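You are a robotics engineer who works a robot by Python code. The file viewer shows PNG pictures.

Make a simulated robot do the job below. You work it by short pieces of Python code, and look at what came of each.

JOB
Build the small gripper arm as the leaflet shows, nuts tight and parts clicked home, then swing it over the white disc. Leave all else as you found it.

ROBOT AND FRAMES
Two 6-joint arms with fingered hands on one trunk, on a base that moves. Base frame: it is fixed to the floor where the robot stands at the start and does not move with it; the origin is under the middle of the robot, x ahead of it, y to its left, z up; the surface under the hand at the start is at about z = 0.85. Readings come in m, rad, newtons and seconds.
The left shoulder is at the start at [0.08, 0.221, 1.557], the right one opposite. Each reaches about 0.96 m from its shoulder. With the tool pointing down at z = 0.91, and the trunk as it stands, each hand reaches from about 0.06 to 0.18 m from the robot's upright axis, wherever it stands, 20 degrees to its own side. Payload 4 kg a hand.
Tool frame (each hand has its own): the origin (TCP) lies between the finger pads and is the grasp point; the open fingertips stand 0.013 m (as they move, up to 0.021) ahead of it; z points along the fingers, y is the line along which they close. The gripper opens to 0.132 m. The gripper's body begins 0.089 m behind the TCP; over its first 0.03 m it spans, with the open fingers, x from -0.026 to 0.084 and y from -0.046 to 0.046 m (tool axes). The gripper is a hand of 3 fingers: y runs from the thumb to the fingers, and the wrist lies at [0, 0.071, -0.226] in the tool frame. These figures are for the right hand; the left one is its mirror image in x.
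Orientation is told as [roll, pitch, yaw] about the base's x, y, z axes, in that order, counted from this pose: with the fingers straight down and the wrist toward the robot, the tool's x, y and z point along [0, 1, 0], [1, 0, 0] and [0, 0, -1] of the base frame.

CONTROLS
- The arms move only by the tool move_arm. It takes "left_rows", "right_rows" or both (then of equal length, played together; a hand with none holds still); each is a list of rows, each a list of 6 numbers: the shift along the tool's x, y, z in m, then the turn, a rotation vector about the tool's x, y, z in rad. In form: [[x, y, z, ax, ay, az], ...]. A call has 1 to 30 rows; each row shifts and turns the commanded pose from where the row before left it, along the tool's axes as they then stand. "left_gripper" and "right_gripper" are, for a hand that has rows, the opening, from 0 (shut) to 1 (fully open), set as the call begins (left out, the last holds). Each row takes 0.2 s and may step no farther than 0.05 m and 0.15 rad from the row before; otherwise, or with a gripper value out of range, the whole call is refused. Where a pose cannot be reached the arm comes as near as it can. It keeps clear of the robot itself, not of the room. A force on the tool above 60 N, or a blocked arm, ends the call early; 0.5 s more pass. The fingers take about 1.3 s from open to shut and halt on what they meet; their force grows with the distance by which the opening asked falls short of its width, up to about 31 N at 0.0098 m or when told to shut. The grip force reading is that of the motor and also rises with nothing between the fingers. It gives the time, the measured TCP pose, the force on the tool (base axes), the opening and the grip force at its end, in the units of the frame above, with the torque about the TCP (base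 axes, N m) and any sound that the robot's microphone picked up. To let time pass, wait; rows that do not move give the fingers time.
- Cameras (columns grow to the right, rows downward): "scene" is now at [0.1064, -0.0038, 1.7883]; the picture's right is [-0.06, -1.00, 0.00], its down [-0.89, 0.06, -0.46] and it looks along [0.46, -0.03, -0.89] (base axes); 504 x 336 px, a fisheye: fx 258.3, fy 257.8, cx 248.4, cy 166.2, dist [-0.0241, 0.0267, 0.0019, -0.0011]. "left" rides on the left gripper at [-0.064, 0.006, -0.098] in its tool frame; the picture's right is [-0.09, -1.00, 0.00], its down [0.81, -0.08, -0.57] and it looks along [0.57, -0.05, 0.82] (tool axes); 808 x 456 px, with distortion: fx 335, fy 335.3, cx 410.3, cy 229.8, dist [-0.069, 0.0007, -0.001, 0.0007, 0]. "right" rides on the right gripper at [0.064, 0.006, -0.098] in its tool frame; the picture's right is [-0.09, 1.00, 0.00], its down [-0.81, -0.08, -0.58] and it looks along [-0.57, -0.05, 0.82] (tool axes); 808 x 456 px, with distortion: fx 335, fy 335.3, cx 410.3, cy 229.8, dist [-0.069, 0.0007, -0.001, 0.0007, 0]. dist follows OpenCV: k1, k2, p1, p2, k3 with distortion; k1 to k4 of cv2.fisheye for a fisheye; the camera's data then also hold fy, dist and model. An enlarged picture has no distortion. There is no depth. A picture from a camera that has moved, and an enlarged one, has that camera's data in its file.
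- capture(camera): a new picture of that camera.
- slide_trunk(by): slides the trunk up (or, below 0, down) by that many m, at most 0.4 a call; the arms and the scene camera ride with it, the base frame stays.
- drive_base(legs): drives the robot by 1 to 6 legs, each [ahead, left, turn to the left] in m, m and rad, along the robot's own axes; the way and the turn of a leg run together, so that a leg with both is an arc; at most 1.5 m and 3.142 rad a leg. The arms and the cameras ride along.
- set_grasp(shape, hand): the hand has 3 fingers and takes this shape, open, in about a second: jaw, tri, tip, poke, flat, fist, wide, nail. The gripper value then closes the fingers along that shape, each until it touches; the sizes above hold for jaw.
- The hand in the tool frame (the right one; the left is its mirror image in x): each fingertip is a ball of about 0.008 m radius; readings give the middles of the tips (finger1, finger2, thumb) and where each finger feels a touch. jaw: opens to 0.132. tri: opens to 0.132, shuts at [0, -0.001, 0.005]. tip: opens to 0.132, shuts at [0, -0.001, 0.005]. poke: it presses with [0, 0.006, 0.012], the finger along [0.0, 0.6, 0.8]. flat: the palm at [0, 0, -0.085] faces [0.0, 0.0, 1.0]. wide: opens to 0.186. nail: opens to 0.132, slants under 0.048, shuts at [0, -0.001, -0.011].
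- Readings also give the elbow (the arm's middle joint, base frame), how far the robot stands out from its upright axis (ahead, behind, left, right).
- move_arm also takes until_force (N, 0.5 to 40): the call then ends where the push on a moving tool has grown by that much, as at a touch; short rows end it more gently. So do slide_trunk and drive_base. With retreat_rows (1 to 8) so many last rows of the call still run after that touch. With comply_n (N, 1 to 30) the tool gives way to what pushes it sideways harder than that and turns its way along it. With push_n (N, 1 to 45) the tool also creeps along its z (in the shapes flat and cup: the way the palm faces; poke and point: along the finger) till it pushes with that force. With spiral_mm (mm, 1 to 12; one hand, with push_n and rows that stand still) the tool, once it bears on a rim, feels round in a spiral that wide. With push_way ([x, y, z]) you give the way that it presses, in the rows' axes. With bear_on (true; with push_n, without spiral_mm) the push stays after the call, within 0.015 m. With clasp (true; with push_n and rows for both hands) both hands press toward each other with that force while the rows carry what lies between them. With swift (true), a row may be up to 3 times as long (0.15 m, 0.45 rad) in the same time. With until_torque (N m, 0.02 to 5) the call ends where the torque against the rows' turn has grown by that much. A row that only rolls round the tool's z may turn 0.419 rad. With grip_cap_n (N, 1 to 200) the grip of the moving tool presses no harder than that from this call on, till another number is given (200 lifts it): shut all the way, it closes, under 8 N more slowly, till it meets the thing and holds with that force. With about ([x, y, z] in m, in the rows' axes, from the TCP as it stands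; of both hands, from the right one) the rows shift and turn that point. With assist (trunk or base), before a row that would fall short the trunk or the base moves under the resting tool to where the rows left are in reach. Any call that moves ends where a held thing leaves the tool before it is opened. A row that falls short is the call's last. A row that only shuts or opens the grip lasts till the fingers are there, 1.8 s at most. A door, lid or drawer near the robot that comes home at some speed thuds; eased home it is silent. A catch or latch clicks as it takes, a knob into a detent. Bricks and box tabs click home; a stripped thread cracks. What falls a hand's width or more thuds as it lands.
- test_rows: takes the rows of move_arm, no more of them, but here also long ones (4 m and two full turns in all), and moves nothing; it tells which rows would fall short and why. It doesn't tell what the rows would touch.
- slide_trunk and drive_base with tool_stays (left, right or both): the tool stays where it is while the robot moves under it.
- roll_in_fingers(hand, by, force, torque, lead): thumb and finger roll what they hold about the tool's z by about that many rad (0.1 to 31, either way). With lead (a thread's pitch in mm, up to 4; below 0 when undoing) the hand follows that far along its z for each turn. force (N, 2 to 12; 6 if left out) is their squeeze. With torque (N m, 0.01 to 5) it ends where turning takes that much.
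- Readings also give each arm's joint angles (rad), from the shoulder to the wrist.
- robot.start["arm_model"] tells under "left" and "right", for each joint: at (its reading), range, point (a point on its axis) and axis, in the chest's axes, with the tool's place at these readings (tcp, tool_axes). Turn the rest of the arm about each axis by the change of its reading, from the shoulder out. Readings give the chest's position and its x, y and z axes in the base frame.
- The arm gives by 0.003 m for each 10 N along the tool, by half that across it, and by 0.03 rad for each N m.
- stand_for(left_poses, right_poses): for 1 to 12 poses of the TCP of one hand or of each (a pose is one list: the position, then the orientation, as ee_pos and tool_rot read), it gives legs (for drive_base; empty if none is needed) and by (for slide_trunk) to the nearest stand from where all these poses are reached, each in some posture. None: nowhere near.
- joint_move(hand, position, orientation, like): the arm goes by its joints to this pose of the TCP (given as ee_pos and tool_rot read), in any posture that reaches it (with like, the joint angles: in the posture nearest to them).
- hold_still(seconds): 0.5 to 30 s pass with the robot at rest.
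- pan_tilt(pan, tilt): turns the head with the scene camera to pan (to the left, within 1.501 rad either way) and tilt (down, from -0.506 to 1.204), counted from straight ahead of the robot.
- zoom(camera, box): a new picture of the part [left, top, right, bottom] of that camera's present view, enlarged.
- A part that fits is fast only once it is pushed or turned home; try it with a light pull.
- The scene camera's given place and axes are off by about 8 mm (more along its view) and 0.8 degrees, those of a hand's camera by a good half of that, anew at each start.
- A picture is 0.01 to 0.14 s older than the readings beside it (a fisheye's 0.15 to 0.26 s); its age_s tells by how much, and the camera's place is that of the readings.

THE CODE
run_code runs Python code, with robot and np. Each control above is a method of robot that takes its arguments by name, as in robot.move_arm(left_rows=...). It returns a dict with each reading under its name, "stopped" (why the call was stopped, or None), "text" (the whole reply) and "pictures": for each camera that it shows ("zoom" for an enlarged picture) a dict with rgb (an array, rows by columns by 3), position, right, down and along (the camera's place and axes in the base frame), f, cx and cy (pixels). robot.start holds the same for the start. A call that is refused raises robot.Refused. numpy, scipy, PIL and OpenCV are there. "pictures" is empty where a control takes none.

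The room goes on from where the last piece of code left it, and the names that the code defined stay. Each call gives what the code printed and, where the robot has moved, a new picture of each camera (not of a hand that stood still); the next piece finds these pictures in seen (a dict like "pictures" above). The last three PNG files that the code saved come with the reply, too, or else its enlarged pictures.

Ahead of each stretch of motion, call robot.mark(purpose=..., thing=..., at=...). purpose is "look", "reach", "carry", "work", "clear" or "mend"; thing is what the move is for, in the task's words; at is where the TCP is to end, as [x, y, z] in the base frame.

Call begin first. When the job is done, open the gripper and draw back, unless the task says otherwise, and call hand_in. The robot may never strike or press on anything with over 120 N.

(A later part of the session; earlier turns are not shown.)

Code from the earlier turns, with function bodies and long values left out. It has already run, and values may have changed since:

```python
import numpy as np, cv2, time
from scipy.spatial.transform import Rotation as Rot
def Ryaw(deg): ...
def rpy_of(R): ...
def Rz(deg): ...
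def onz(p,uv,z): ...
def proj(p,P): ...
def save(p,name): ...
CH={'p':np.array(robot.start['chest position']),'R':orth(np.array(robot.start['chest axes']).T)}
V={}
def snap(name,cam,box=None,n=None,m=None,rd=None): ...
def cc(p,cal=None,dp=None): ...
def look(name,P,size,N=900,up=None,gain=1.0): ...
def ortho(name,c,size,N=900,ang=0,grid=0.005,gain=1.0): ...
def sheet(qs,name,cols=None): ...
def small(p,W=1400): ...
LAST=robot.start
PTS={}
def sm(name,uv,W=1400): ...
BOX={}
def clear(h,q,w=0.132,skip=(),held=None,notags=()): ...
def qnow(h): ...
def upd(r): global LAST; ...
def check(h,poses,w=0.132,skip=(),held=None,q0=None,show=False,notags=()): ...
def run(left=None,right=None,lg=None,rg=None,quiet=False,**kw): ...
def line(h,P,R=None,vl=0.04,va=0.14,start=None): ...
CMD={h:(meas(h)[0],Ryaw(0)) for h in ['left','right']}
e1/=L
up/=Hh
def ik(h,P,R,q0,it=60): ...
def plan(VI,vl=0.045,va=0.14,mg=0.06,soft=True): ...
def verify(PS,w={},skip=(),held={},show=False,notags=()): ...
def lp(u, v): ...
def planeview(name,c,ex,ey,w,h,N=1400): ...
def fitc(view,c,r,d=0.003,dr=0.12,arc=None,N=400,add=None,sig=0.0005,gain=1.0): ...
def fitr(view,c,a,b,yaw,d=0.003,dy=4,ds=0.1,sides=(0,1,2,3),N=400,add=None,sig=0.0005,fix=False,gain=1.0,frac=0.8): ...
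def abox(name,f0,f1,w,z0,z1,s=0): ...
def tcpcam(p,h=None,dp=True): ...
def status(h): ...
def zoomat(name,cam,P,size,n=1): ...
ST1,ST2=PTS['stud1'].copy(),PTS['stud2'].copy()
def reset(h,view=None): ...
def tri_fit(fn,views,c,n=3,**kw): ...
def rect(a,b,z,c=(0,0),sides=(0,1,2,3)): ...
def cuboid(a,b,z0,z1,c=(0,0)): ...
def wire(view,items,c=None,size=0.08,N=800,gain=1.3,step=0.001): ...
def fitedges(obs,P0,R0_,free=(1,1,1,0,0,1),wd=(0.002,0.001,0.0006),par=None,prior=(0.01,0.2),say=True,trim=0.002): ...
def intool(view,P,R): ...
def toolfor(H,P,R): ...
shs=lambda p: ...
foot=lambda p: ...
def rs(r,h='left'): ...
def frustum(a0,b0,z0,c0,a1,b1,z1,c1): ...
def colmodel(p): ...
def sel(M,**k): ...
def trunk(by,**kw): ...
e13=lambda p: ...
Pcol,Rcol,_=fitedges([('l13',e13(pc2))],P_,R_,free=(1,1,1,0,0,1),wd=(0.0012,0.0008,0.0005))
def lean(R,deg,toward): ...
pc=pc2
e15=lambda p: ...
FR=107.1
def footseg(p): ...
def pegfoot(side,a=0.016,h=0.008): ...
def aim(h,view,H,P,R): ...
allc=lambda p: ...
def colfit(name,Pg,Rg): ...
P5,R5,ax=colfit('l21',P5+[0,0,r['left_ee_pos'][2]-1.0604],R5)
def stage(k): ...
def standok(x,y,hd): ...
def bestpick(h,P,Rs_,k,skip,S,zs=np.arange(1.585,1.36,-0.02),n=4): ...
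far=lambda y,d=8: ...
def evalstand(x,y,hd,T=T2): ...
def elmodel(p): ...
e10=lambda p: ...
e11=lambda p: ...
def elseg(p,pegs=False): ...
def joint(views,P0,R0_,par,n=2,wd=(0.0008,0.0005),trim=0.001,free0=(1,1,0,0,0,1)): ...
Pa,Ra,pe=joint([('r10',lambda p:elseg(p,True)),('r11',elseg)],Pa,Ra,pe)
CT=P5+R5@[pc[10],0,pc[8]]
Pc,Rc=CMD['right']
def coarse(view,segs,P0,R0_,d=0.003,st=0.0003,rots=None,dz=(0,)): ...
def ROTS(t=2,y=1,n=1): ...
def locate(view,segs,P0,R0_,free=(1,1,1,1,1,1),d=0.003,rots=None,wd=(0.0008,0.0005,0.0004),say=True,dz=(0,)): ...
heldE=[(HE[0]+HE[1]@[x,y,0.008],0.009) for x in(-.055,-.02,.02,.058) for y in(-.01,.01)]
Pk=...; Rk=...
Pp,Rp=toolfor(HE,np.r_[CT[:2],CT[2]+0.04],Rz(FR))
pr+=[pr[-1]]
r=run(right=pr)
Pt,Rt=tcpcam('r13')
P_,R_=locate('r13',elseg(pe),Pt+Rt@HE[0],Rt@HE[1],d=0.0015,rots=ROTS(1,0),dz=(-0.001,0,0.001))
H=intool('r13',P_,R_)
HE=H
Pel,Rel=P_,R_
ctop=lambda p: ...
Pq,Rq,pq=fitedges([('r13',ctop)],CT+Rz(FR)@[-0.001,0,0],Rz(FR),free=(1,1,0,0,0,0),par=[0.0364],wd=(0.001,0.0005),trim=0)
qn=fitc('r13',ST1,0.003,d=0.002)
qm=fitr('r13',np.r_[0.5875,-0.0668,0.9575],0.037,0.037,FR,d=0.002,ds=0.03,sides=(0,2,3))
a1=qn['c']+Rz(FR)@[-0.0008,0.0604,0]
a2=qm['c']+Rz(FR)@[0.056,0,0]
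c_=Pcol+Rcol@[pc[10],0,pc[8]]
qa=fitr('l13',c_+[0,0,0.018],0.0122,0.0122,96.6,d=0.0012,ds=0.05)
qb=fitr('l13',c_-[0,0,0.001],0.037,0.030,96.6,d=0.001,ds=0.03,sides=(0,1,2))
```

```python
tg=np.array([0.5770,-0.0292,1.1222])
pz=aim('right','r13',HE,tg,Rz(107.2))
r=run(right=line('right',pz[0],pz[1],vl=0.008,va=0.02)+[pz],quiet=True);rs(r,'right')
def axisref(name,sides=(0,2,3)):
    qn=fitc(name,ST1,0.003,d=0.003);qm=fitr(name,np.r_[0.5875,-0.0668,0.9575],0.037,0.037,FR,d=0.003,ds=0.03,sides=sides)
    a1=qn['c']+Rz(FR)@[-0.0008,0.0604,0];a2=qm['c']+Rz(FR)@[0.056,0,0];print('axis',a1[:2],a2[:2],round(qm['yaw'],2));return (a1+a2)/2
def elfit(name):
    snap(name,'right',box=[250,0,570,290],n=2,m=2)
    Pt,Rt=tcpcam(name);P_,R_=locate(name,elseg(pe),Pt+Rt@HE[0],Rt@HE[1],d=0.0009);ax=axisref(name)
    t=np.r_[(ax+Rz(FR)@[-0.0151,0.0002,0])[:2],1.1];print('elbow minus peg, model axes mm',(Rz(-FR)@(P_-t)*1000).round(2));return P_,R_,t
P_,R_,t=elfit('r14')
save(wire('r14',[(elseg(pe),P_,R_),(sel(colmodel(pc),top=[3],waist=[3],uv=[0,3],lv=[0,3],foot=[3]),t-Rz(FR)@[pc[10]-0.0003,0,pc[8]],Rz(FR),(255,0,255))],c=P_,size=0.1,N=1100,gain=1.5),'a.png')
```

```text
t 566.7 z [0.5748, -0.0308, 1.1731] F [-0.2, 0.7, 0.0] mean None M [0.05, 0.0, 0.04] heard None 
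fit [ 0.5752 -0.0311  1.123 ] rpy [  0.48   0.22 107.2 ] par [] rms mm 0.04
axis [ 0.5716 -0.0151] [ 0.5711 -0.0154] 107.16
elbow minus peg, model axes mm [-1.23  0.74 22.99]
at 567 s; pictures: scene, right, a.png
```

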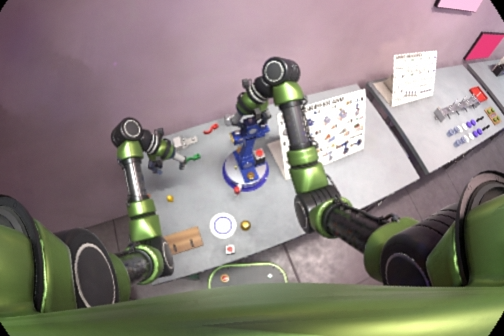

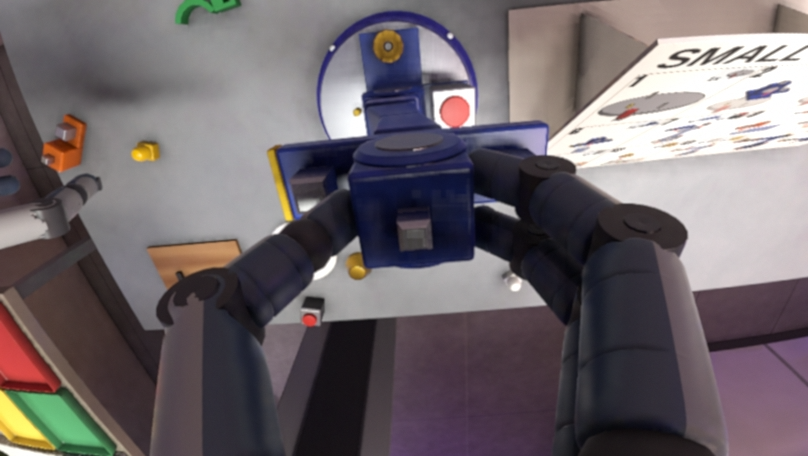

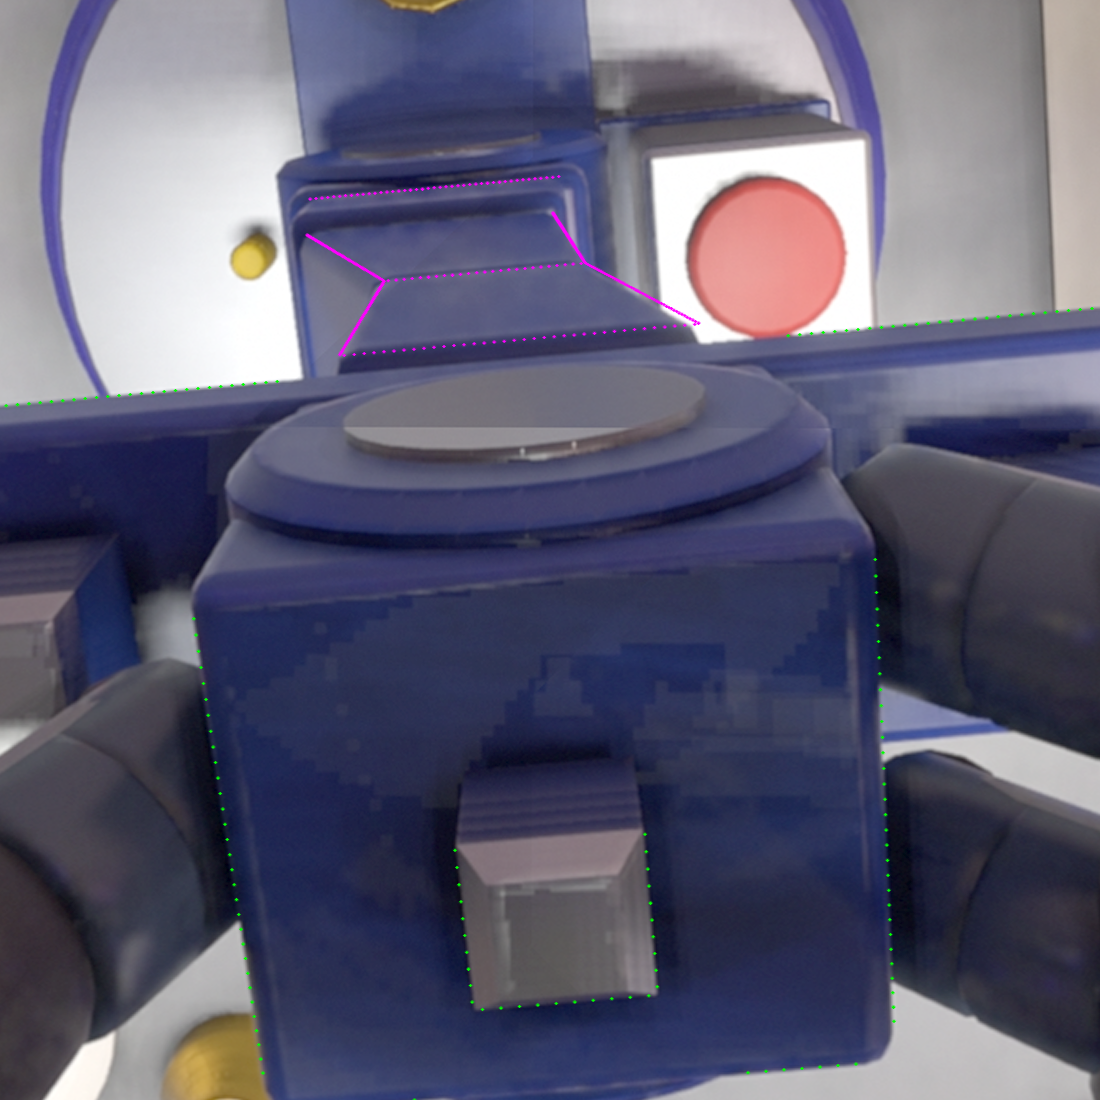

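```python
Pc,Rc=CMD['right'];Pa_=Pc+Rz(FR)@[0.0015,-0.0007,0];z0=1.123
ps=[(Pa_+[0,0,z-z0],Rc) for z in (1.1222,1.121,1.1197,1.1185,1.1173,1.116,1.1147,1.113,1.111,1.109)]
r=run(right=ps,until_force=3,quiet=True);rs(r,'right')
if not r['stopped']:
    robot.mark(purpose='work',thing='elbow',at=[0.575,-0.029,1.15])
    ps=[(Pa_+[0,0,z-z0],Rc) for z in (1.106,1.1035,1.1015,1.1,1.0985,1.0972,1.096,1.0948,1.0936)]
    r=run(right=ps,until_force=8,quiet=True);rs(r,'right')
print(r['right_fingertips']);P_,R_,t=elfit('r15');save(wire('r15',[(elseg(pe),P_,R_)],c=P_,size=0.15,N=700,gain=1.5),'a.png')
```

```text
t 569.1 z [0.5739, -0.0305, 1.1578] F [1.2, 2.0, -1.0] mean None M [0.09, -0.05, 0.0] heard None 
t 570.6 z [0.5758, -0.0296, 1.1556] F [0.8, 0.5, 0.7] mean None M [0.04, 0.04, -0.02] heard snap stopped in row 5 (right hand): the force on the tool changed
[[0.0117, 0.0253, 0.0038], [-0.0123, 0.025, 0.006], [0.0003, -0.0256, 0.002]]
fit [ 0.5756 -0.0295  1.1048] rpy [  0.14   0.12 107.1 ] par [] rms mm 0.04
axis [ 0.5711 -0.0152] [ 0.5707 -0.0154] 107.07
elbow minus peg, model axes mm [ 0.17 -0.51  4.84]
at 571 s; pictures: scene, right, a.png
```

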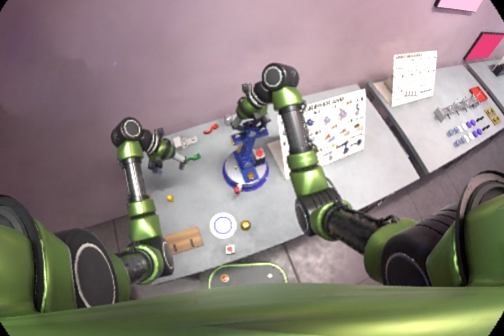

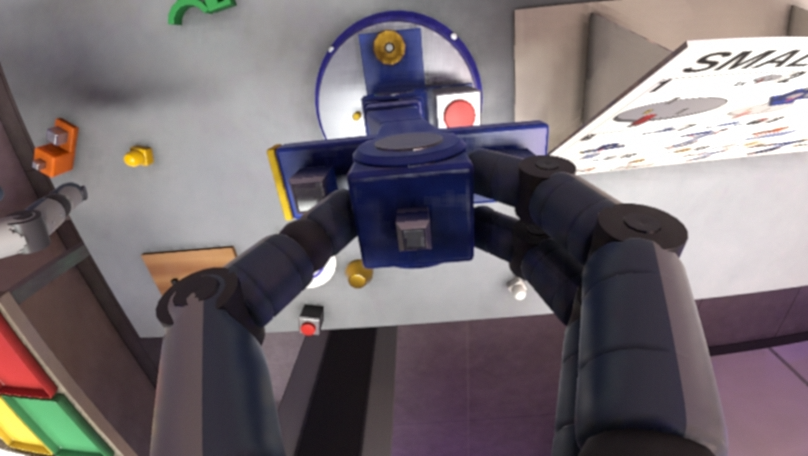

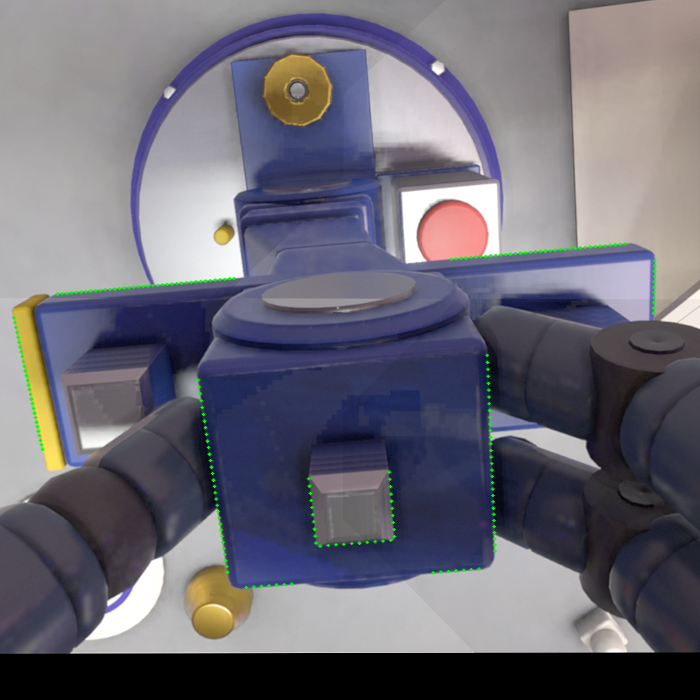

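```python
reset('right','r15');Pc,Rc=CMD['right']
r=run(right=[(Pc+[0,0,z],Rc) for z in (0.0015,0.003,0.003,0.003,0.003)],quiet=True);rs(r,'right')
zoomat('t2','scene',np.r_[CT[:2],1.1],0.14)
EP,ER=P_.copy(),R_.copy()
save(wire('t2',[(cuboid(0.1235,0.036,0,0.009),EP,ER),(sel(colmodel(pc),top=[1],waist=[1],uv=[1,2],lv=[1,2],foot=[1]),P5,R5,(255,0,255))],c=np.r_[CT[:2],1.085],size=0.17,N=1100,gain=1.3,step=0.002),'a.png')
```

```text
t 571.6 z [0.5756, -0.0298, 1.1559] F [2.4, 3.0, -4.4] mean [2.43, 2.54, -4.26] M [0.07, 0.01, 0.02] heard None
at 572 s; pictures: scene, a.png
```

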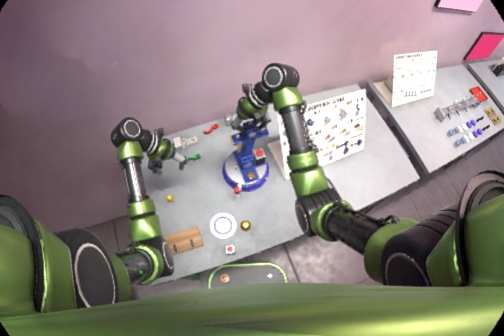

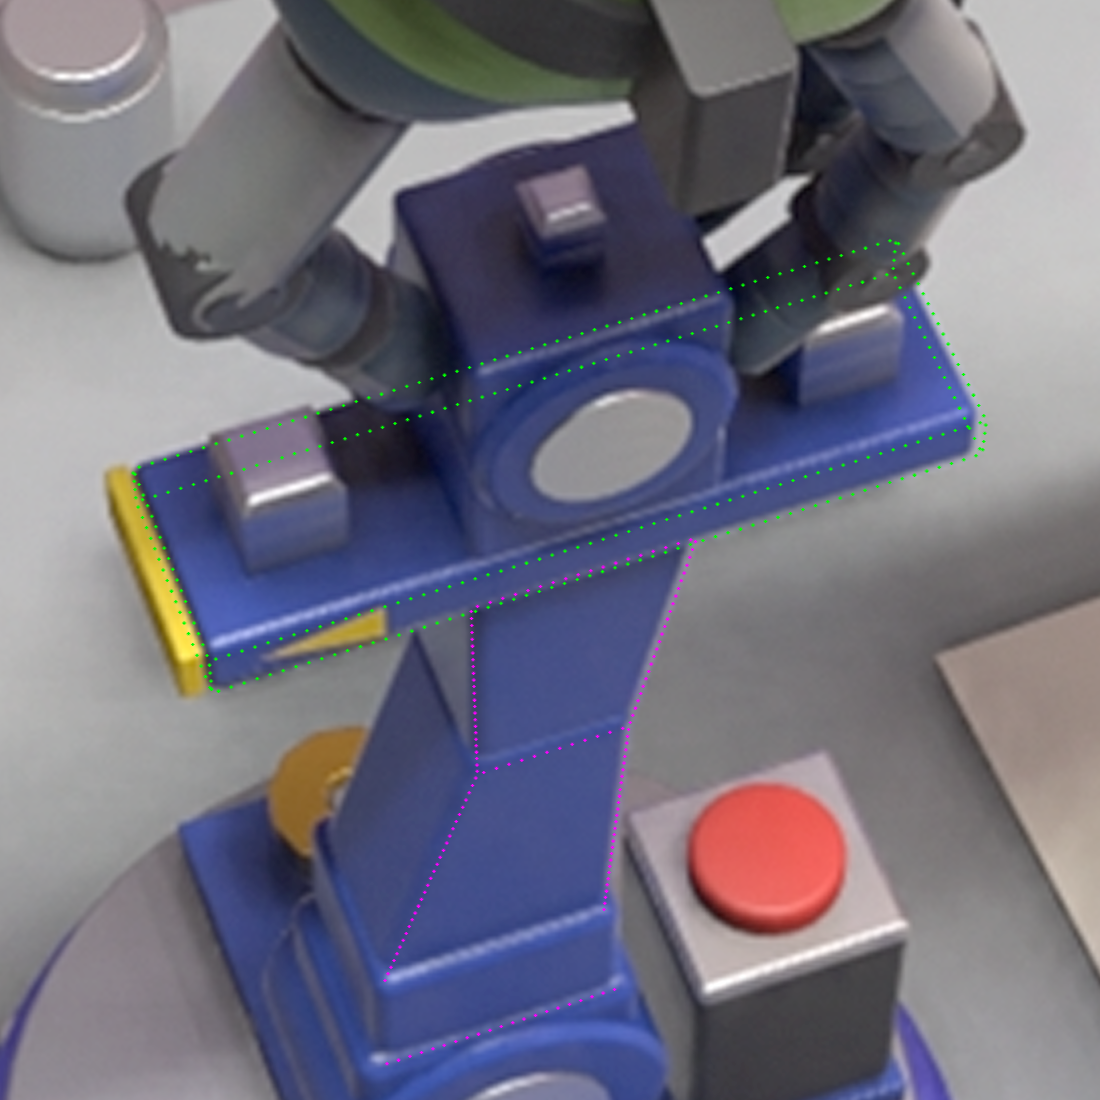

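```python
def seenin(C,minres=0):
    out=[]
    for k,v in V.items():
        p=cc(k);d=(np.asarray(C)-p['position'])@p['along']
        if d<=0.02:continue
        u=proj(p,C)
        if 5<u[0]<p['rgb'].shape[1]-5 and 5<u[1]<p['rgb'].shape[0]-5 and p['rgb'][int(u[1]),int(u[0])].sum()>0: out.append((round(float(np.linalg.norm(C-p['position'])/p['f']*1000),3),k))
    return sorted(out)
G=np.array([0.64,0.21,0.86]);RD=np.array([0.785,0.135,0.86]);BD=np.array([0.725,0.25,0.865])
for c in(G,RD,BD):print(seenin(c))
ims=[look(k,G,0.1,600,up=[0,0,1],gain=1.3) for _,k in seenin(G)[:3]]+[look(k,RD,0.1,600,up=[0,0,1],gain=1.3) for _,k in seenin(RD)[:3]]+[look(k,BD,0.14,600,up=[0,0,1],gain=1.3) for _,k in seenin(BD)[:3]]
sheet(ims,'a.png',3)
save(cv2.resize(planeview('s0',lp(0.39,0.10),e1,up,0.18,0.17,1200),(1200,1133)),'b.png')
```

```text
[(0.182, 'l0'), (0.254, 'l13'), (0.384, 'r13'), (0.54, 'r2'), (0.547, 'r1'), (0.591, 's1'), (0.627, 's3'), (0.646, 's0'), (0.778, 's4'), (0.782, 's5')]
[(0.245, 'l8'), (0.34, 'l9'), (0.525, 'r2'), (0.534, 'r1'), (0.626, 's2'), (0.627, 's1'), (0.664, 's3'), (0.685, 's0'), (0.828, 's5'), (0.83, 's4'), (0.849, 't2')]
[(0.197, 'l0'), (0.588, 'r2'), (0.593, 'r1'), (0.617, 's1'), (0.653, 's3'), (0.674, 's0'), (0.814, 's5'), (0.816, 's4')]
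at 572 s; pictures: a.png, b.png
```

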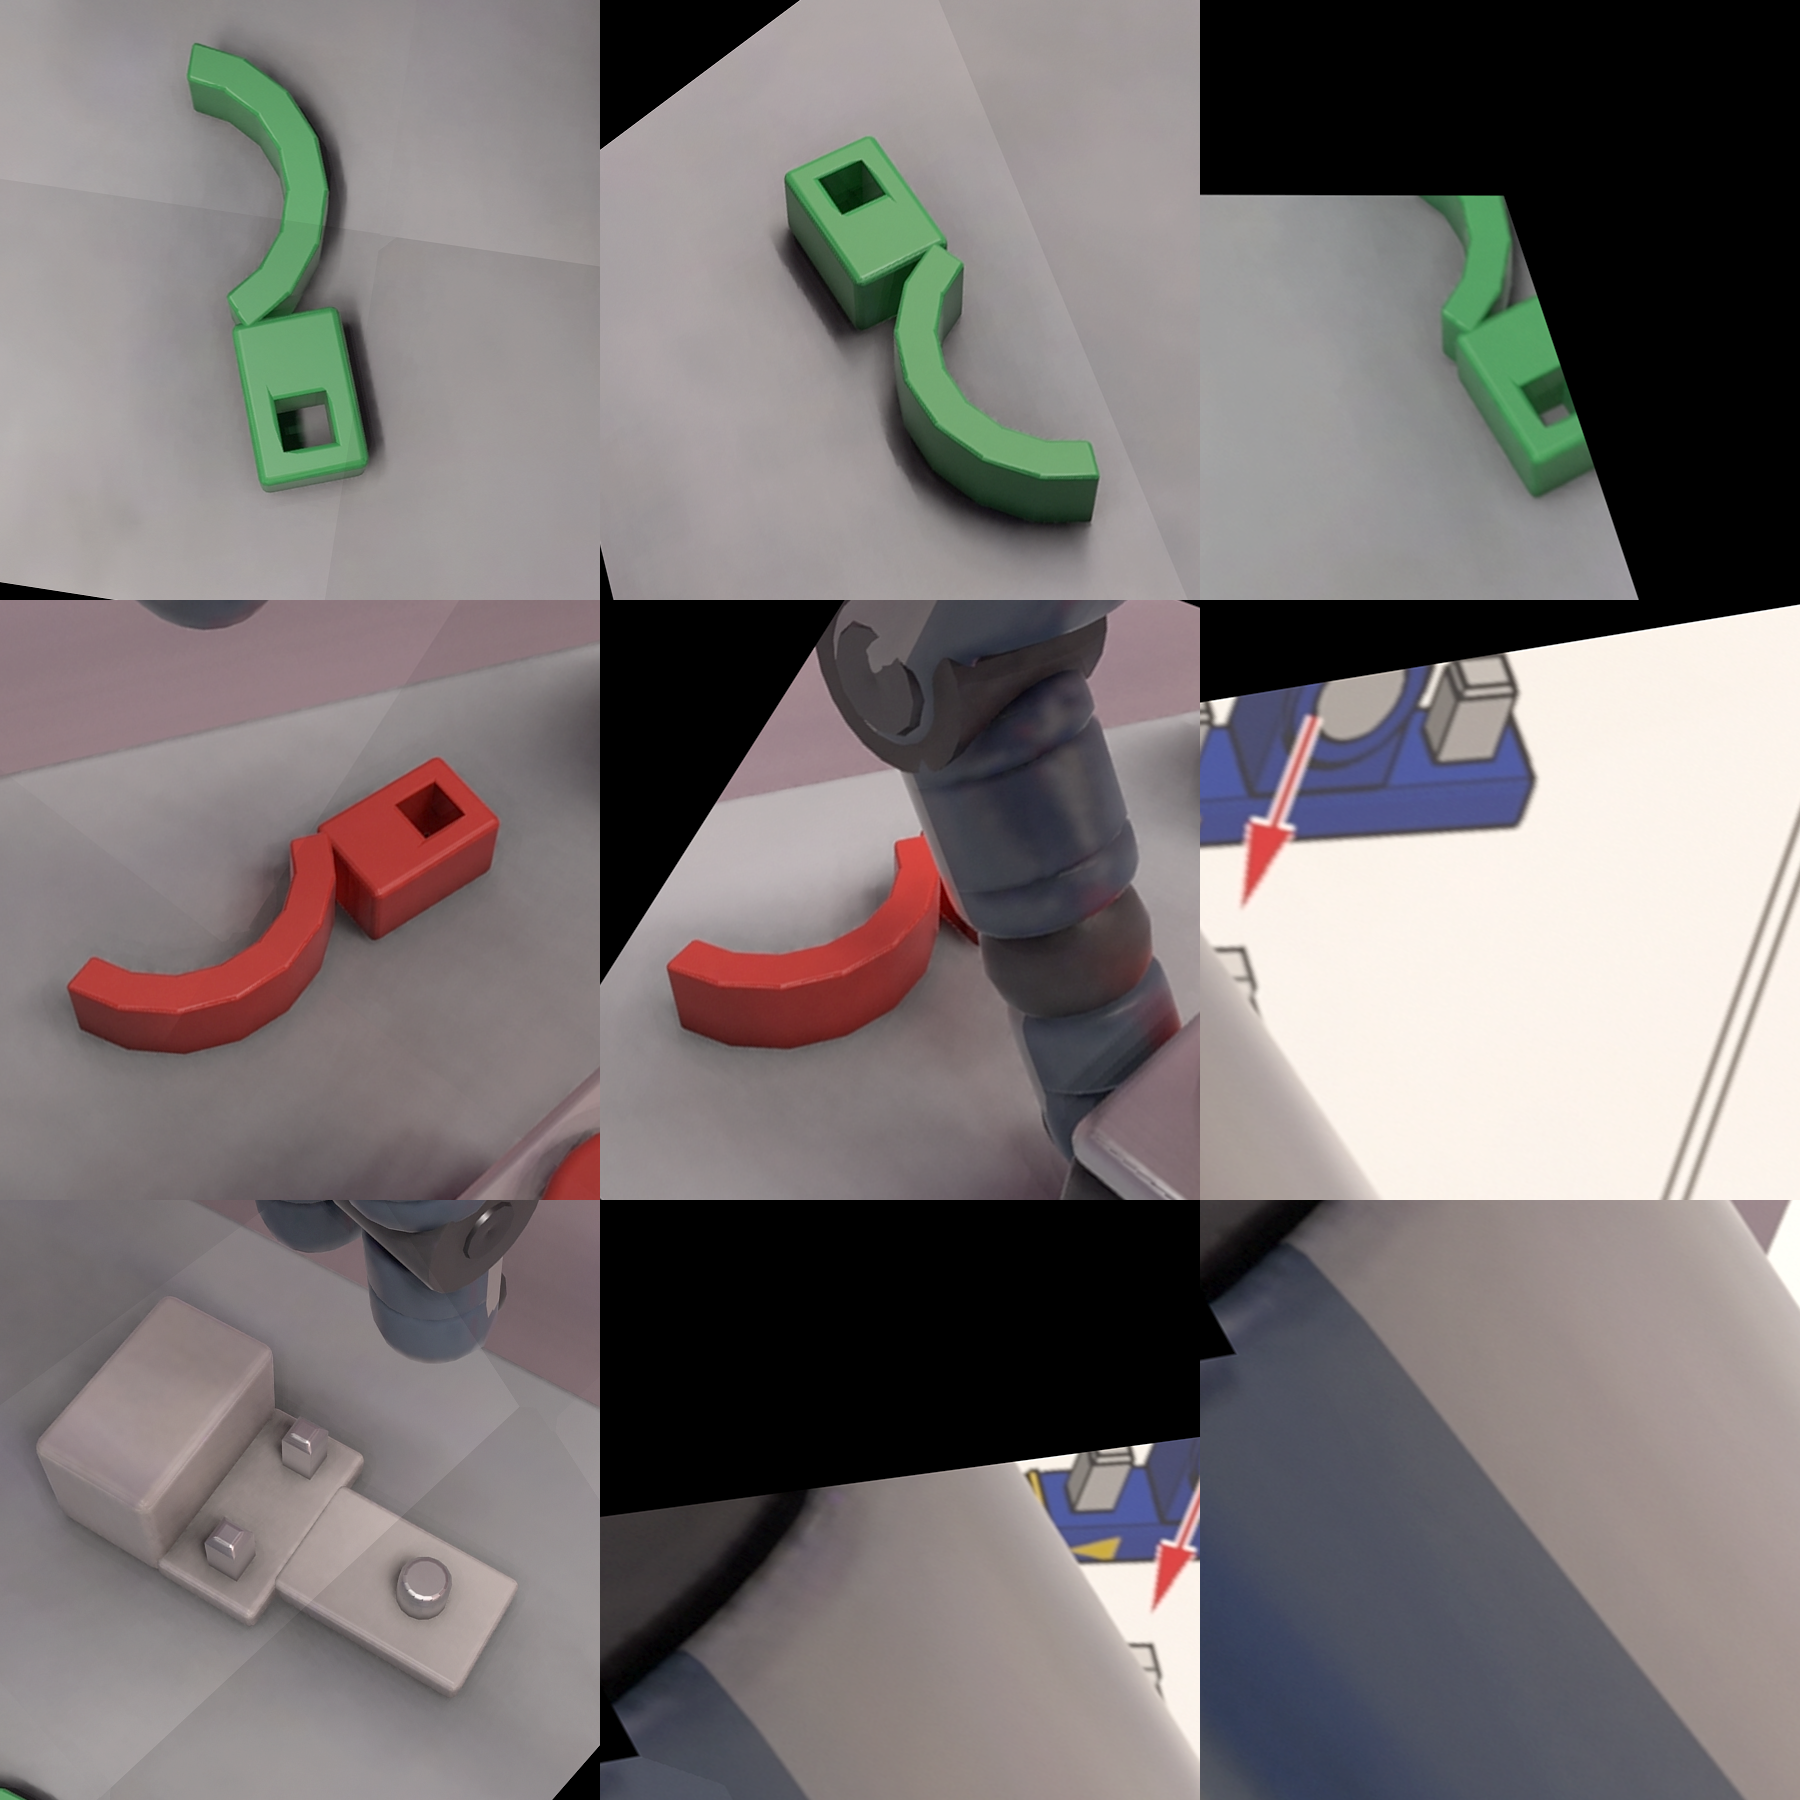

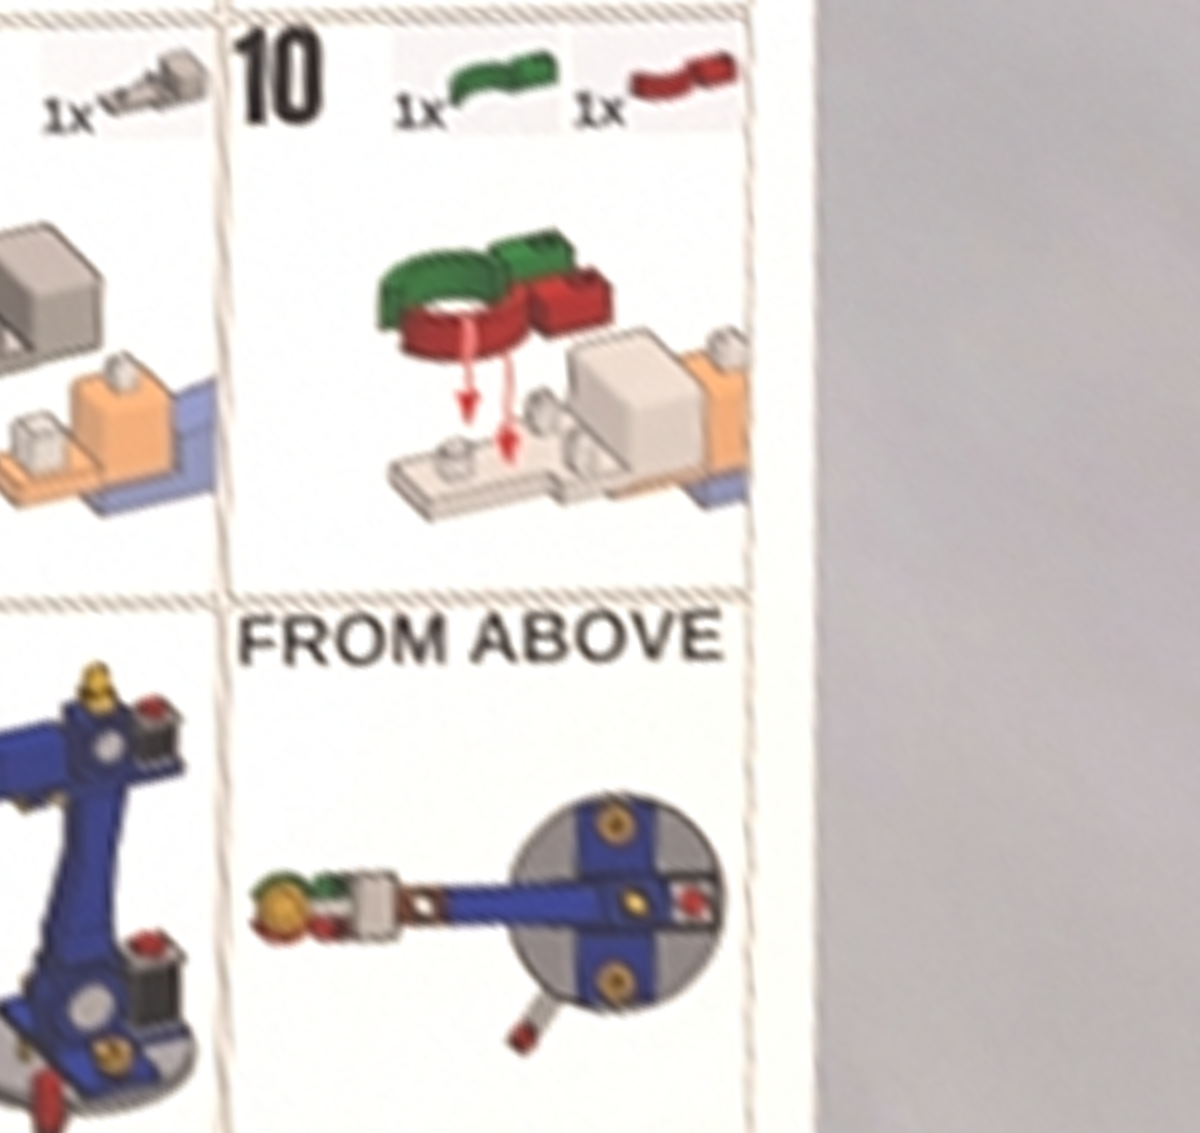

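```python
gh=PTS['ghole']
X,Q=tri_fit(fitr,['l0','l13'],gh,a=0.009,b=0.009,yaw=115,d=0.0015,ds=0.06,dy=6)
qs=[ortho(k,np.r_[X[:2]+(Rz(Q[0]['yaw'])@[0.028,0,0])[:2],X[2]],0.09,800,ang=Q[0]['yaw'],gain=1.2) for k in('l0','l13')]
sheet(qs,'a.png')
rp=PTS['rpeg'];qs=[ortho(k,np.r_[rp[:2]+(Rz(108)@[0.035,0,0])[:2],rp[2]+0.002],0.12,800,ang=-72,gain=1.1) for k in('l0','s1')];sheet(qs,'b.png')
```

```text
tri [0.6462 0.1899 0.8652] [0.27 0.27] [(np.float64(8.6), np.float64(8.5), np.float64(114.7)), (np.float64(8.5), np.float64(8.6), np.float64(114.8))]
at 572 s; pictures: a.png, b.png
```

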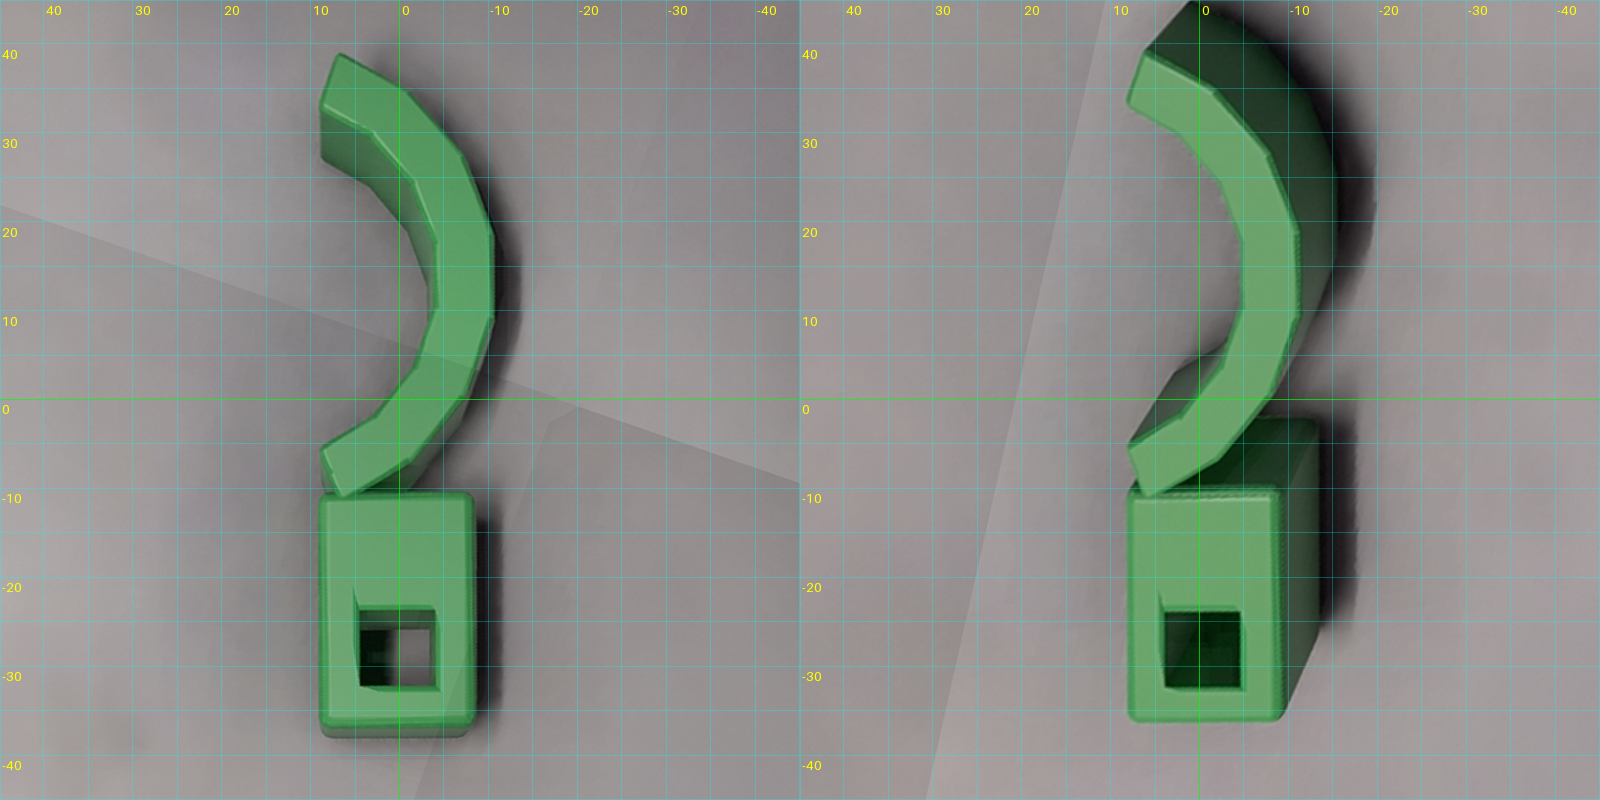

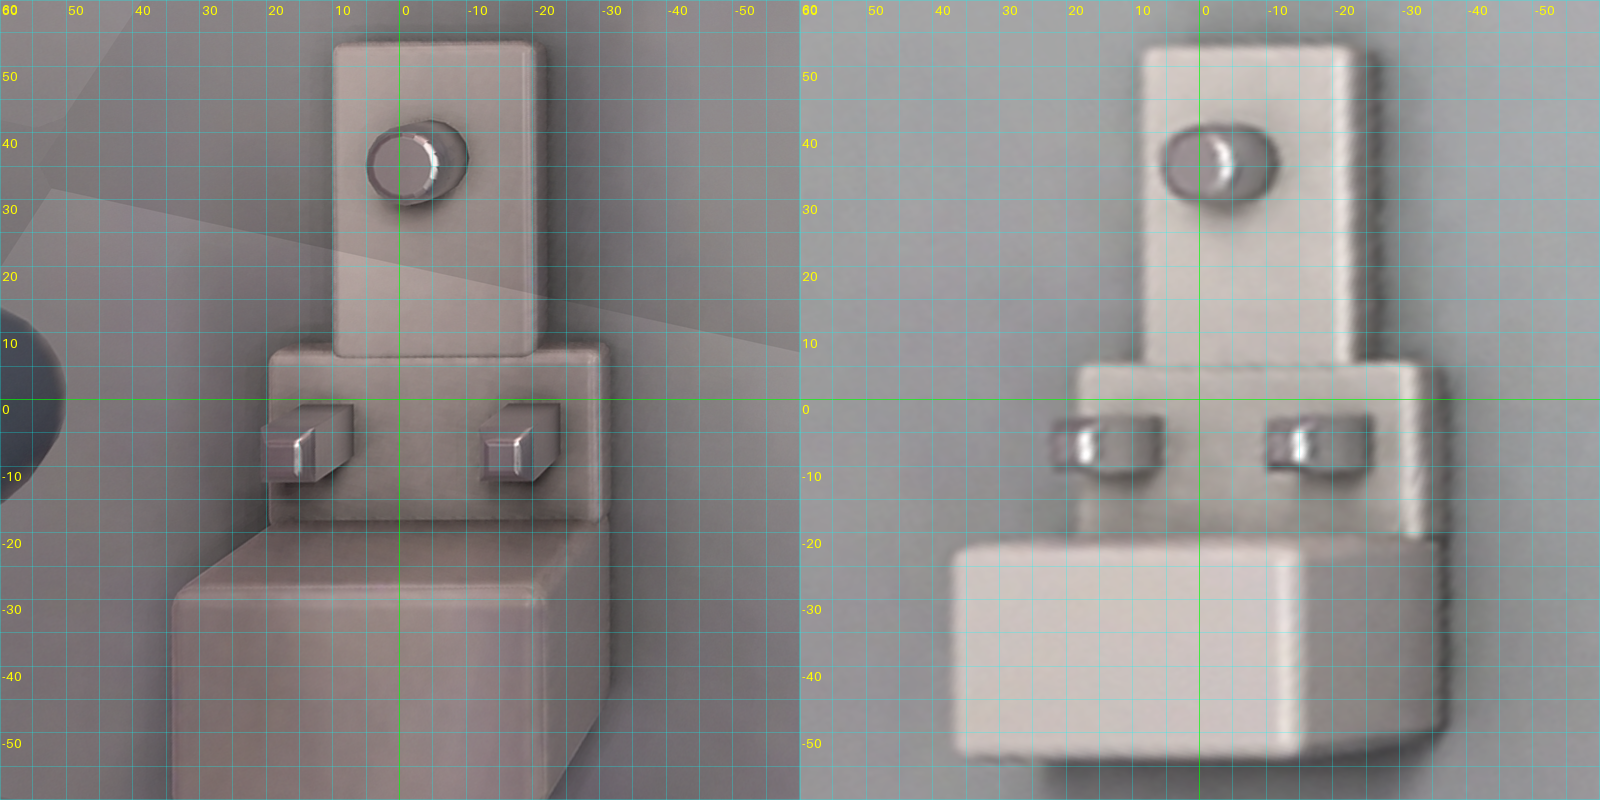

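```python
ZM=0.0045   # the stack stands this much higher than first reckoned
def stage(k):
    for n in [n for n in BOX if n.startswith('m_')]: del BOX[n]
    abox('m_sh',-0.031,0.031,0.048,0.89,0.969);abox('m_motA',-0.076,-0.036,0.04,0.89,0.964);abox('m_col',-0.034,0.022,0.036,0.966,1.104)
    abox('m_elp',-0.078,0.052,0.036,1.104,1.114);abox('m_elp2',-0.068,0.037,0.016,1.104,1.132);abox('m_el',-0.036,0.006,0.046,1.104,1.164);abox('m_elq',-0.021,-0.01,0.011,1.15,1.177)
    if k>=5: abox('m_fore',0.01,0.075,0.03,1.113,1.151);abox('m_fore2',0.075,0.16,0.028,1.113,1.143)
    if k>=5.5: abox('m_motB',-0.076,-0.042,0.034,1.113,1.152)
    if k>=6: abox('m_wr',0.127,0.195,0.03,1.122,1.157);abox('m_wrq',0.137,0.147,0.01,1.15,1.17)
    if k>=7: abox('m_body',0.164,0.195,0.05,1.13,1.163);abox('m_body2',0.19,0.28,0.05,1.13,1.152)
    if k>=8: abox('m_can',0.229,0.271,0.042,1.13,1.215)
stage(4)
Pc,Rc=CMD['right'];P0=Pc-[0,0,0.0025]
pr=plan({'right':[(P0+[-0.008,-0.002,0.04],lean(Ryaw(-73),9,197)),(np.array([0.48,-0.07,1.18]),lean(Ryaw(-68),10,197)),(np.array([0.385,-0.10,1.08]),Ryaw(-35)),(np.array([0.365,-0.04,1.02]),Ryaw(40)),(np.array([0.39,0.08,1.0]),Ryaw(115)),(np.array([0.445,0.185,0.985]),Ryaw(198))]})['right']
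pr=[(P0,Rc)]*2+pr
pl=plan({'left':[(np.array([0.42,0.46,1.05]),Ryaw(120))]},vl=0.03)['left']
PS={'left':pl+[pl[-1]]*(len(pr)-len(pl)),'right':pr}
verify(PS,w={'right':0.058},skip=('table',));Q=check('right',pr,0.058,('table',),show=True);print(pl[-1][0],np.degrees(rpy_of(pl[-1][1])))
ql=ik('left',*pl[-1],qnow('left'))[0];p0=CH['p'].copy()
for dx in np.arange(0,0.21,0.04):
    CH['p']=p0+[dx,0,0];print(round(dx,2),clear('right',Q[-1],0.058,('table',)),clear('left',ql,0.06,('table',)))
upd(LAST)
```

```text
left 42 rows; joint margin 0.06, largest joint step 0.07 bad [] clearance (0.132, 'wrist', 'tip', 9) end q [ 0.78  0.14  1.73  0.74 -1.95  1.57]
right 42 rows; joint margin 0.06, largest joint step 0.18 bad [] clearance (0.0064, 'm_el', 'tip', 0) end q [-0.91  0.29  1.34 -0.43 -1.06 -2.44]
arm to arm 0.1146 [(np.float64(0.0296), np.float64(0.0678)), (np.float64(0.044), np.float64(0.1392))]
every row is in reach
left 
0 [ 0.5745 -0.0299  1.1556] [  8.  -1. -73.] [-0.24  0.4   1.67  0.74 -1.89  1.76] True 0.12 (0.0064, 'm_el', 'tip')
1 [ 0.5745 -0.0299  1.1556] [  8.  -1. -73.] [-0.24  0.4   1.67  0.74 -1.89  1.76] True 0.12 (0.0064, 'm_el', 'tip')
2 [ 0.5735 -0.0301  1.167 ] [  8.  -1. -73.] [-0.23  0.41  1.7   0.75 -1.91  1.78] True 0.1 (0.0065, 'm_el', 'tip')
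3 [ 0.5683 -0.0309  1.1931] [  9.   0. -73.] [-0.23  0.41  1.77  0.77 -1.94  1.83] True 0.06 (0.0197, 'm_el', 'tip')
4 [ 0.5306 -0.0451  1.1931] [ 13.   1. -73.] [-0.21  0.29  1.95  0.8  -1.95  1.83] True 0.06 (0.0268, 'm_el', 'tip')
5 [ 0.4905 -0.0588  1.181 ] [ 16.   2. -71.] [-0.18  0.15  2.09  0.84 -1.95  1.75] True 0.06 (0.0505, 'm_el', 'tip')
6 [ 0.4675 -0.0615  1.1436] [ 16.   2. -64.] [-0.17  0.06  2.08  0.85 -1.95  1.59] True 0.06 (0.0651, 'm_el', 'tip')
7 [ 0.4605 -0.0597  1.1064] [ 17.  -1. -57.] [-0.19  0.02  2.01  0.79 -1.95  1.41] True 0.06 (0.066, 'm_el', 'cam')
8 [ 0.4625 -0.0565  1.0846] [ 18.  -5. -50.] [-0.22  0.01  1.96  0.73 -1.95  1.25] True 0.06 (0.0549, 'm_el', 'cam')
9 [ 0.4681 -0.0516  1.073 ] [ 19.  -9. -43.] [-0.24  0.01  1.93  0.66 -1.95  1.1 ] True 0.06 (0.0525, 'm_el', 'cam')
10 [ 0.4728 -0.0454  1.0633] [ 20. -13. -36.] [-0.27  0.02  1.9   0.6  -1.95  0.96] True 0.06 (0.0456, 'm_col', 'tip')
11 [ 0.4764 -0.0385  1.055 ] [ 20. -17. -29.] [-0.3   0.02  1.88  0.53 -1.95  0.83] True 0.06 (0.0381, 'm_col', 'tip')
12 [ 0.4792 -0.0309  1.048 ] [ 19. -21. -22.] [-0.34  0.02  1.86  0.46 -1.95  0.71] True 0.06 (0.0319, 'm_col', 'tip')
13 [ 0.481  -0.023   1.0421] [ 17. -24. -14.] [-0.37  0.03  1.84  0.38 -1.95  0.59] True 0.06 (0.0271, 'm_col', 'tip')
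14 [ 0.4819 -0.0149  1.0368] [ 15. -27.  -6.] [-0.4   0.04  1.81  0.31 -1.95  0.47] True 0.06 (0.0238, 'm_col', 'tip')
15 [ 0.482  -0.0068  1.0322] [ 12. -30.   2.] [-0.44  0.04  1.8   0.23 -1.95  0.35] True 0.06 (0.0252, 'm_col', 'tip')
16 [0.4812 0.0011 1.0281] [  8. -31.  11.] [-0.47  0.05  1.78  0.16 -1.95  0.24] True 0.06 (0.0222, 'm_col', 'tip')
17 [0.4796 0.0087 1.0244] [  4. -32.  21.] [-0.5   0.06  1.76  0.08 -1.95  0.12] True 0.06 (0.0246, 'm_col', 'tip')
18 [0.477  0.0158 1.021 ] [  0. -32.  30.] [-0.53  0.06  1.74  0.01 -1.95  0.01] True 0.06 (0.0325, 'm_col', 'tip')
19 [0.4737 0.0222 1.0178] [ -3. -31.  39.] [-0.57  0.07  1.73 -0.07 -1.95 -0.1 ] True 0.06 (0.0385, 'm_elp', 'finger')
20 [0.4695 0.028  1.0149] [ -7. -29.  48.] [-0.6   0.08  1.71 -0.14 -1.95 -0.22] True 0.06 (0.0457, 'm_elp', 'finger')
21 [0.4645 0.0341 1.0122] [ -9. -27.  57.] [-0.63  0.08  1.7  -0.21 -1.95 -0.33] True 0.06 (0.0489, 'handle', 'tip')
22 [0.4588 0.0409 1.0096] [-11. -24.  65.] [-0.66  0.1   1.68 -0.28 -1.95 -0.44] True 0.06 (0.0478, 'handle', 'tip')
23 [0.4524 0.0481 1.0073] [-12. -21.  72.] [-0.7   0.11  1.66 -0.35 -1.95 -0.55] True 0.06 (0.0475, 'handle', 'tip')
24 [0.4453 0.0556 1.0052] [-13. -17.  80.] [-0.74  0.12  1.63 -0.41 -1.95 -0.66] True 0.06 (0.0482, 'handle', 'tip')
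25 [0.4375 0.0631 1.0035] [-12. -14.  87.] [-0.77  0.14  1.6  -0.47 -1.95 -0.77] True 0.06 (0.0496, 'handle', 'tip')
26 [0.429  0.0703 1.002 ] [-11. -10.  93.] [-0.81  0.16  1.58 -0.52 -1.95 -0.88] True 0.06 (0.0518, 'handle', 'tip')
27 [0.4198 0.0766 1.001 ] [ -9.  -7. 100.] [-0.84  0.18  1.55 -0.57 -1.95 -0.99] True 0.06 (0.0549, 'handle', 'tip')
28 [0.4098 0.0813 1.0002] [ -6.  -4. 107.] [-0.88  0.19  1.52 -0.62 -1.95 -1.1 ] True 0.06 (0.0591, 'handle', 'tip')
29 [0.3989 0.0836 0.9997] [ -3.  -1. 113.] [-0.9   0.21  1.5  -0.65 -1.95 -1.22] True 0.06 (0.0642, 'handle', 'tip')
30 [0.3924 0.0873 0.9989] [  0.   0. 120.] [-0.93  0.21  1.48 -0.68 -1.92 -1.34] True 0.09 (0.0667, 'handle', 'tip')
31 [0.3964 0.0984 0.9972] [  0.   0. 128.] [-0.94  0.22  1.47 -0.7  -1.83 -1.43] True 0.17 (0.0655, 'handle', 'tip')
32 [0.4007 0.1093 0.9956] [  0.   0. 136.] [-0.95  0.22  1.46 -0.7  -1.75 -1.53] True 0.26 (0.0681, 'handle', 'tip')
33 [0.4055 0.1199 0.994 ] [  0.   0. 144.] [-0.96  0.23  1.44 -0.7  -1.66 -1.63] True 0.35 (0.0743, 'handle', 'tip')
34 [0.4105 0.1303 0.9925] [  0.   0. 152.] [-0.96  0.23  1.43 -0.69 -1.57 -1.73] True 0.44 (0.0834, 'handle', 'tip')
35 [0.4159 0.1404 0.991 ] [  0.   0. 160.] [-0.96  0.24  1.42 -0.67 -1.47 -1.83] True 0.53 (0.0945, 'handle', 'tip')
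36 [0.4215 0.1503 0.9896] [  0.   0. 168.] [-0.95  0.24  1.41 -0.64 -1.38 -1.94] True 0.63 (0.107, 'handle', 'tip')
37 [0.4275 0.16   0.9883] [  0.   0. 176.] [-0.95  0.25  1.4  -0.6  -1.29 -2.06] True 0.72 (0.1122, 'm_elp', 'cam')
38 [0.4336 0.1693 0.987 ] [   0.    0. -176.] [-0.94  0.26  1.38 -0.55 -1.2  -2.19] True 0.81 (0.1026, 'm_elp', 'cam')
39 [0.4397 0.1779 0.9859] [   0.    0. -168.] [-0.92  0.27  1.36 -0.49 -1.12 -2.32] True 0.68 (0.0958, 'm_elp', 'cam')
40 [0.4437 0.1833 0.9852] [   0.    0. -164.] [-0.91  0.28  1.35 -0.44 -1.07 -2.41] True 0.59 (0.093, 'm_elp', 'cam')
41 [0.445 0.185 0.985] [   0.    0. -162.] [-0.91  0.29  1.34 -0.43 -1.06 -2.44] True 0.56 (0.0924, 'm_elp', 'cam')
right 42 rows; joint margin 0.06, largest joint step 0.18 bad [] clearance (0.0064, 'm_el', 'tip', 0) end q [-0.91  0.29  1.34 -0.43 -1.06 -2.44]
[0.4219 0.4611 1.05  ] [ -0.4529   0.0037 120.3801]
0.0 (0.0924, 'm_elp', 'cam') (0.132, 'wrist', 'tip')
0.04 (0.0704, 'm_elp', 'cam') (0.1325, 'wrist', 'tip')
0.08 (0.0581, 'm_elp', 'cam') (0.1369, 'wrist', 'tip')
0.12 (0.0524, 'm_elp', 'cam') (0.1505, 'wrist', 'tip')
0.16 (0.0657, 'm_elp', 'cam') (0.1648, 'wrist', 'tip')
0.2 (0.0629, 'm_el', 'fore') (0.183, 'wrist', 'tip')
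at 572 s; pictures: scene
```

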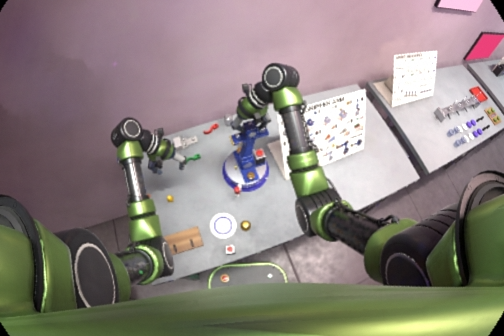

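```python
p=cc('s0')
for z in(0.15,0.25,0.35):print(z,[onz(p,sm('s0',uv,1600),z)[:2].round(3) for uv in((560,1165),(1006,1125),(800,1003))])
print('leg foot',onz(p,sm('s0',(516,1113),1600),0),onz(p,sm('s0',(520,1075),1600),0))
pr=plan({'right':[(P0+[-0.006,-0.002,0.042],lean(Ryaw(-73),9,197)),(np.array([0.47,-0.07,1.18]),lean(Ryaw(-68),10,197)),(np.array([0.365,-0.10,1.075]),Ryaw(-35)),(np.array([0.335,-0.045,1.015]),Ryaw(40)),(np.array([0.375,0.08,1.0]),Ryaw(115)),(np.array([0.445,0.185,0.985]),Ryaw(198))]})['right']
pr=[(P0,Rc)]*2+pr
PS={'left':pl+[pl[-1]]*(len(pr)-len(pl)),'right':pr}
verify(PS,w={'right':0.058},skip=('table','m_el'))
zoomat('t2','scene',[0.15,0.3,0.1],0.6);save(small(V['t2'],700),'a.png')
```

```text
0.15 [array([0.093, 0.254]), array([ 0.105, -0.251]), array([ 0.247, -0.025])]
0.25 [array([0.093, 0.239]), array([ 0.105, -0.236]), array([ 0.239, -0.023])]
0.35 [array([0.094, 0.224]), array([ 0.105, -0.221]), array([ 0.23 , -0.022])]
leg foot [0.1523 0.3322 0.    ] [0.1953 0.3288 0.    ]
left 43 rows; joint margin 0.06, largest joint step 0.07 bad [] clearance (0.132, 'wrist', 'tip', 9) end q [ 0.78  0.14  1.73  0.74 -1.95  1.57]
right 43 rows; joint margin 0.06, largest joint step 0.18 bad [] clearance (0.0102, 'm_elp2', 'tip', 0) end q [-0.91  0.29  1.34 -0.43 -1.06 -2.44]
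arm to arm 0.1075 [(np.float64(0.0296), np.float64(0.0678)), (np.float64(0.044), np.float64(0.1371))]
every row is in reach
left
at 572 s; pictures: scene, a.png
```

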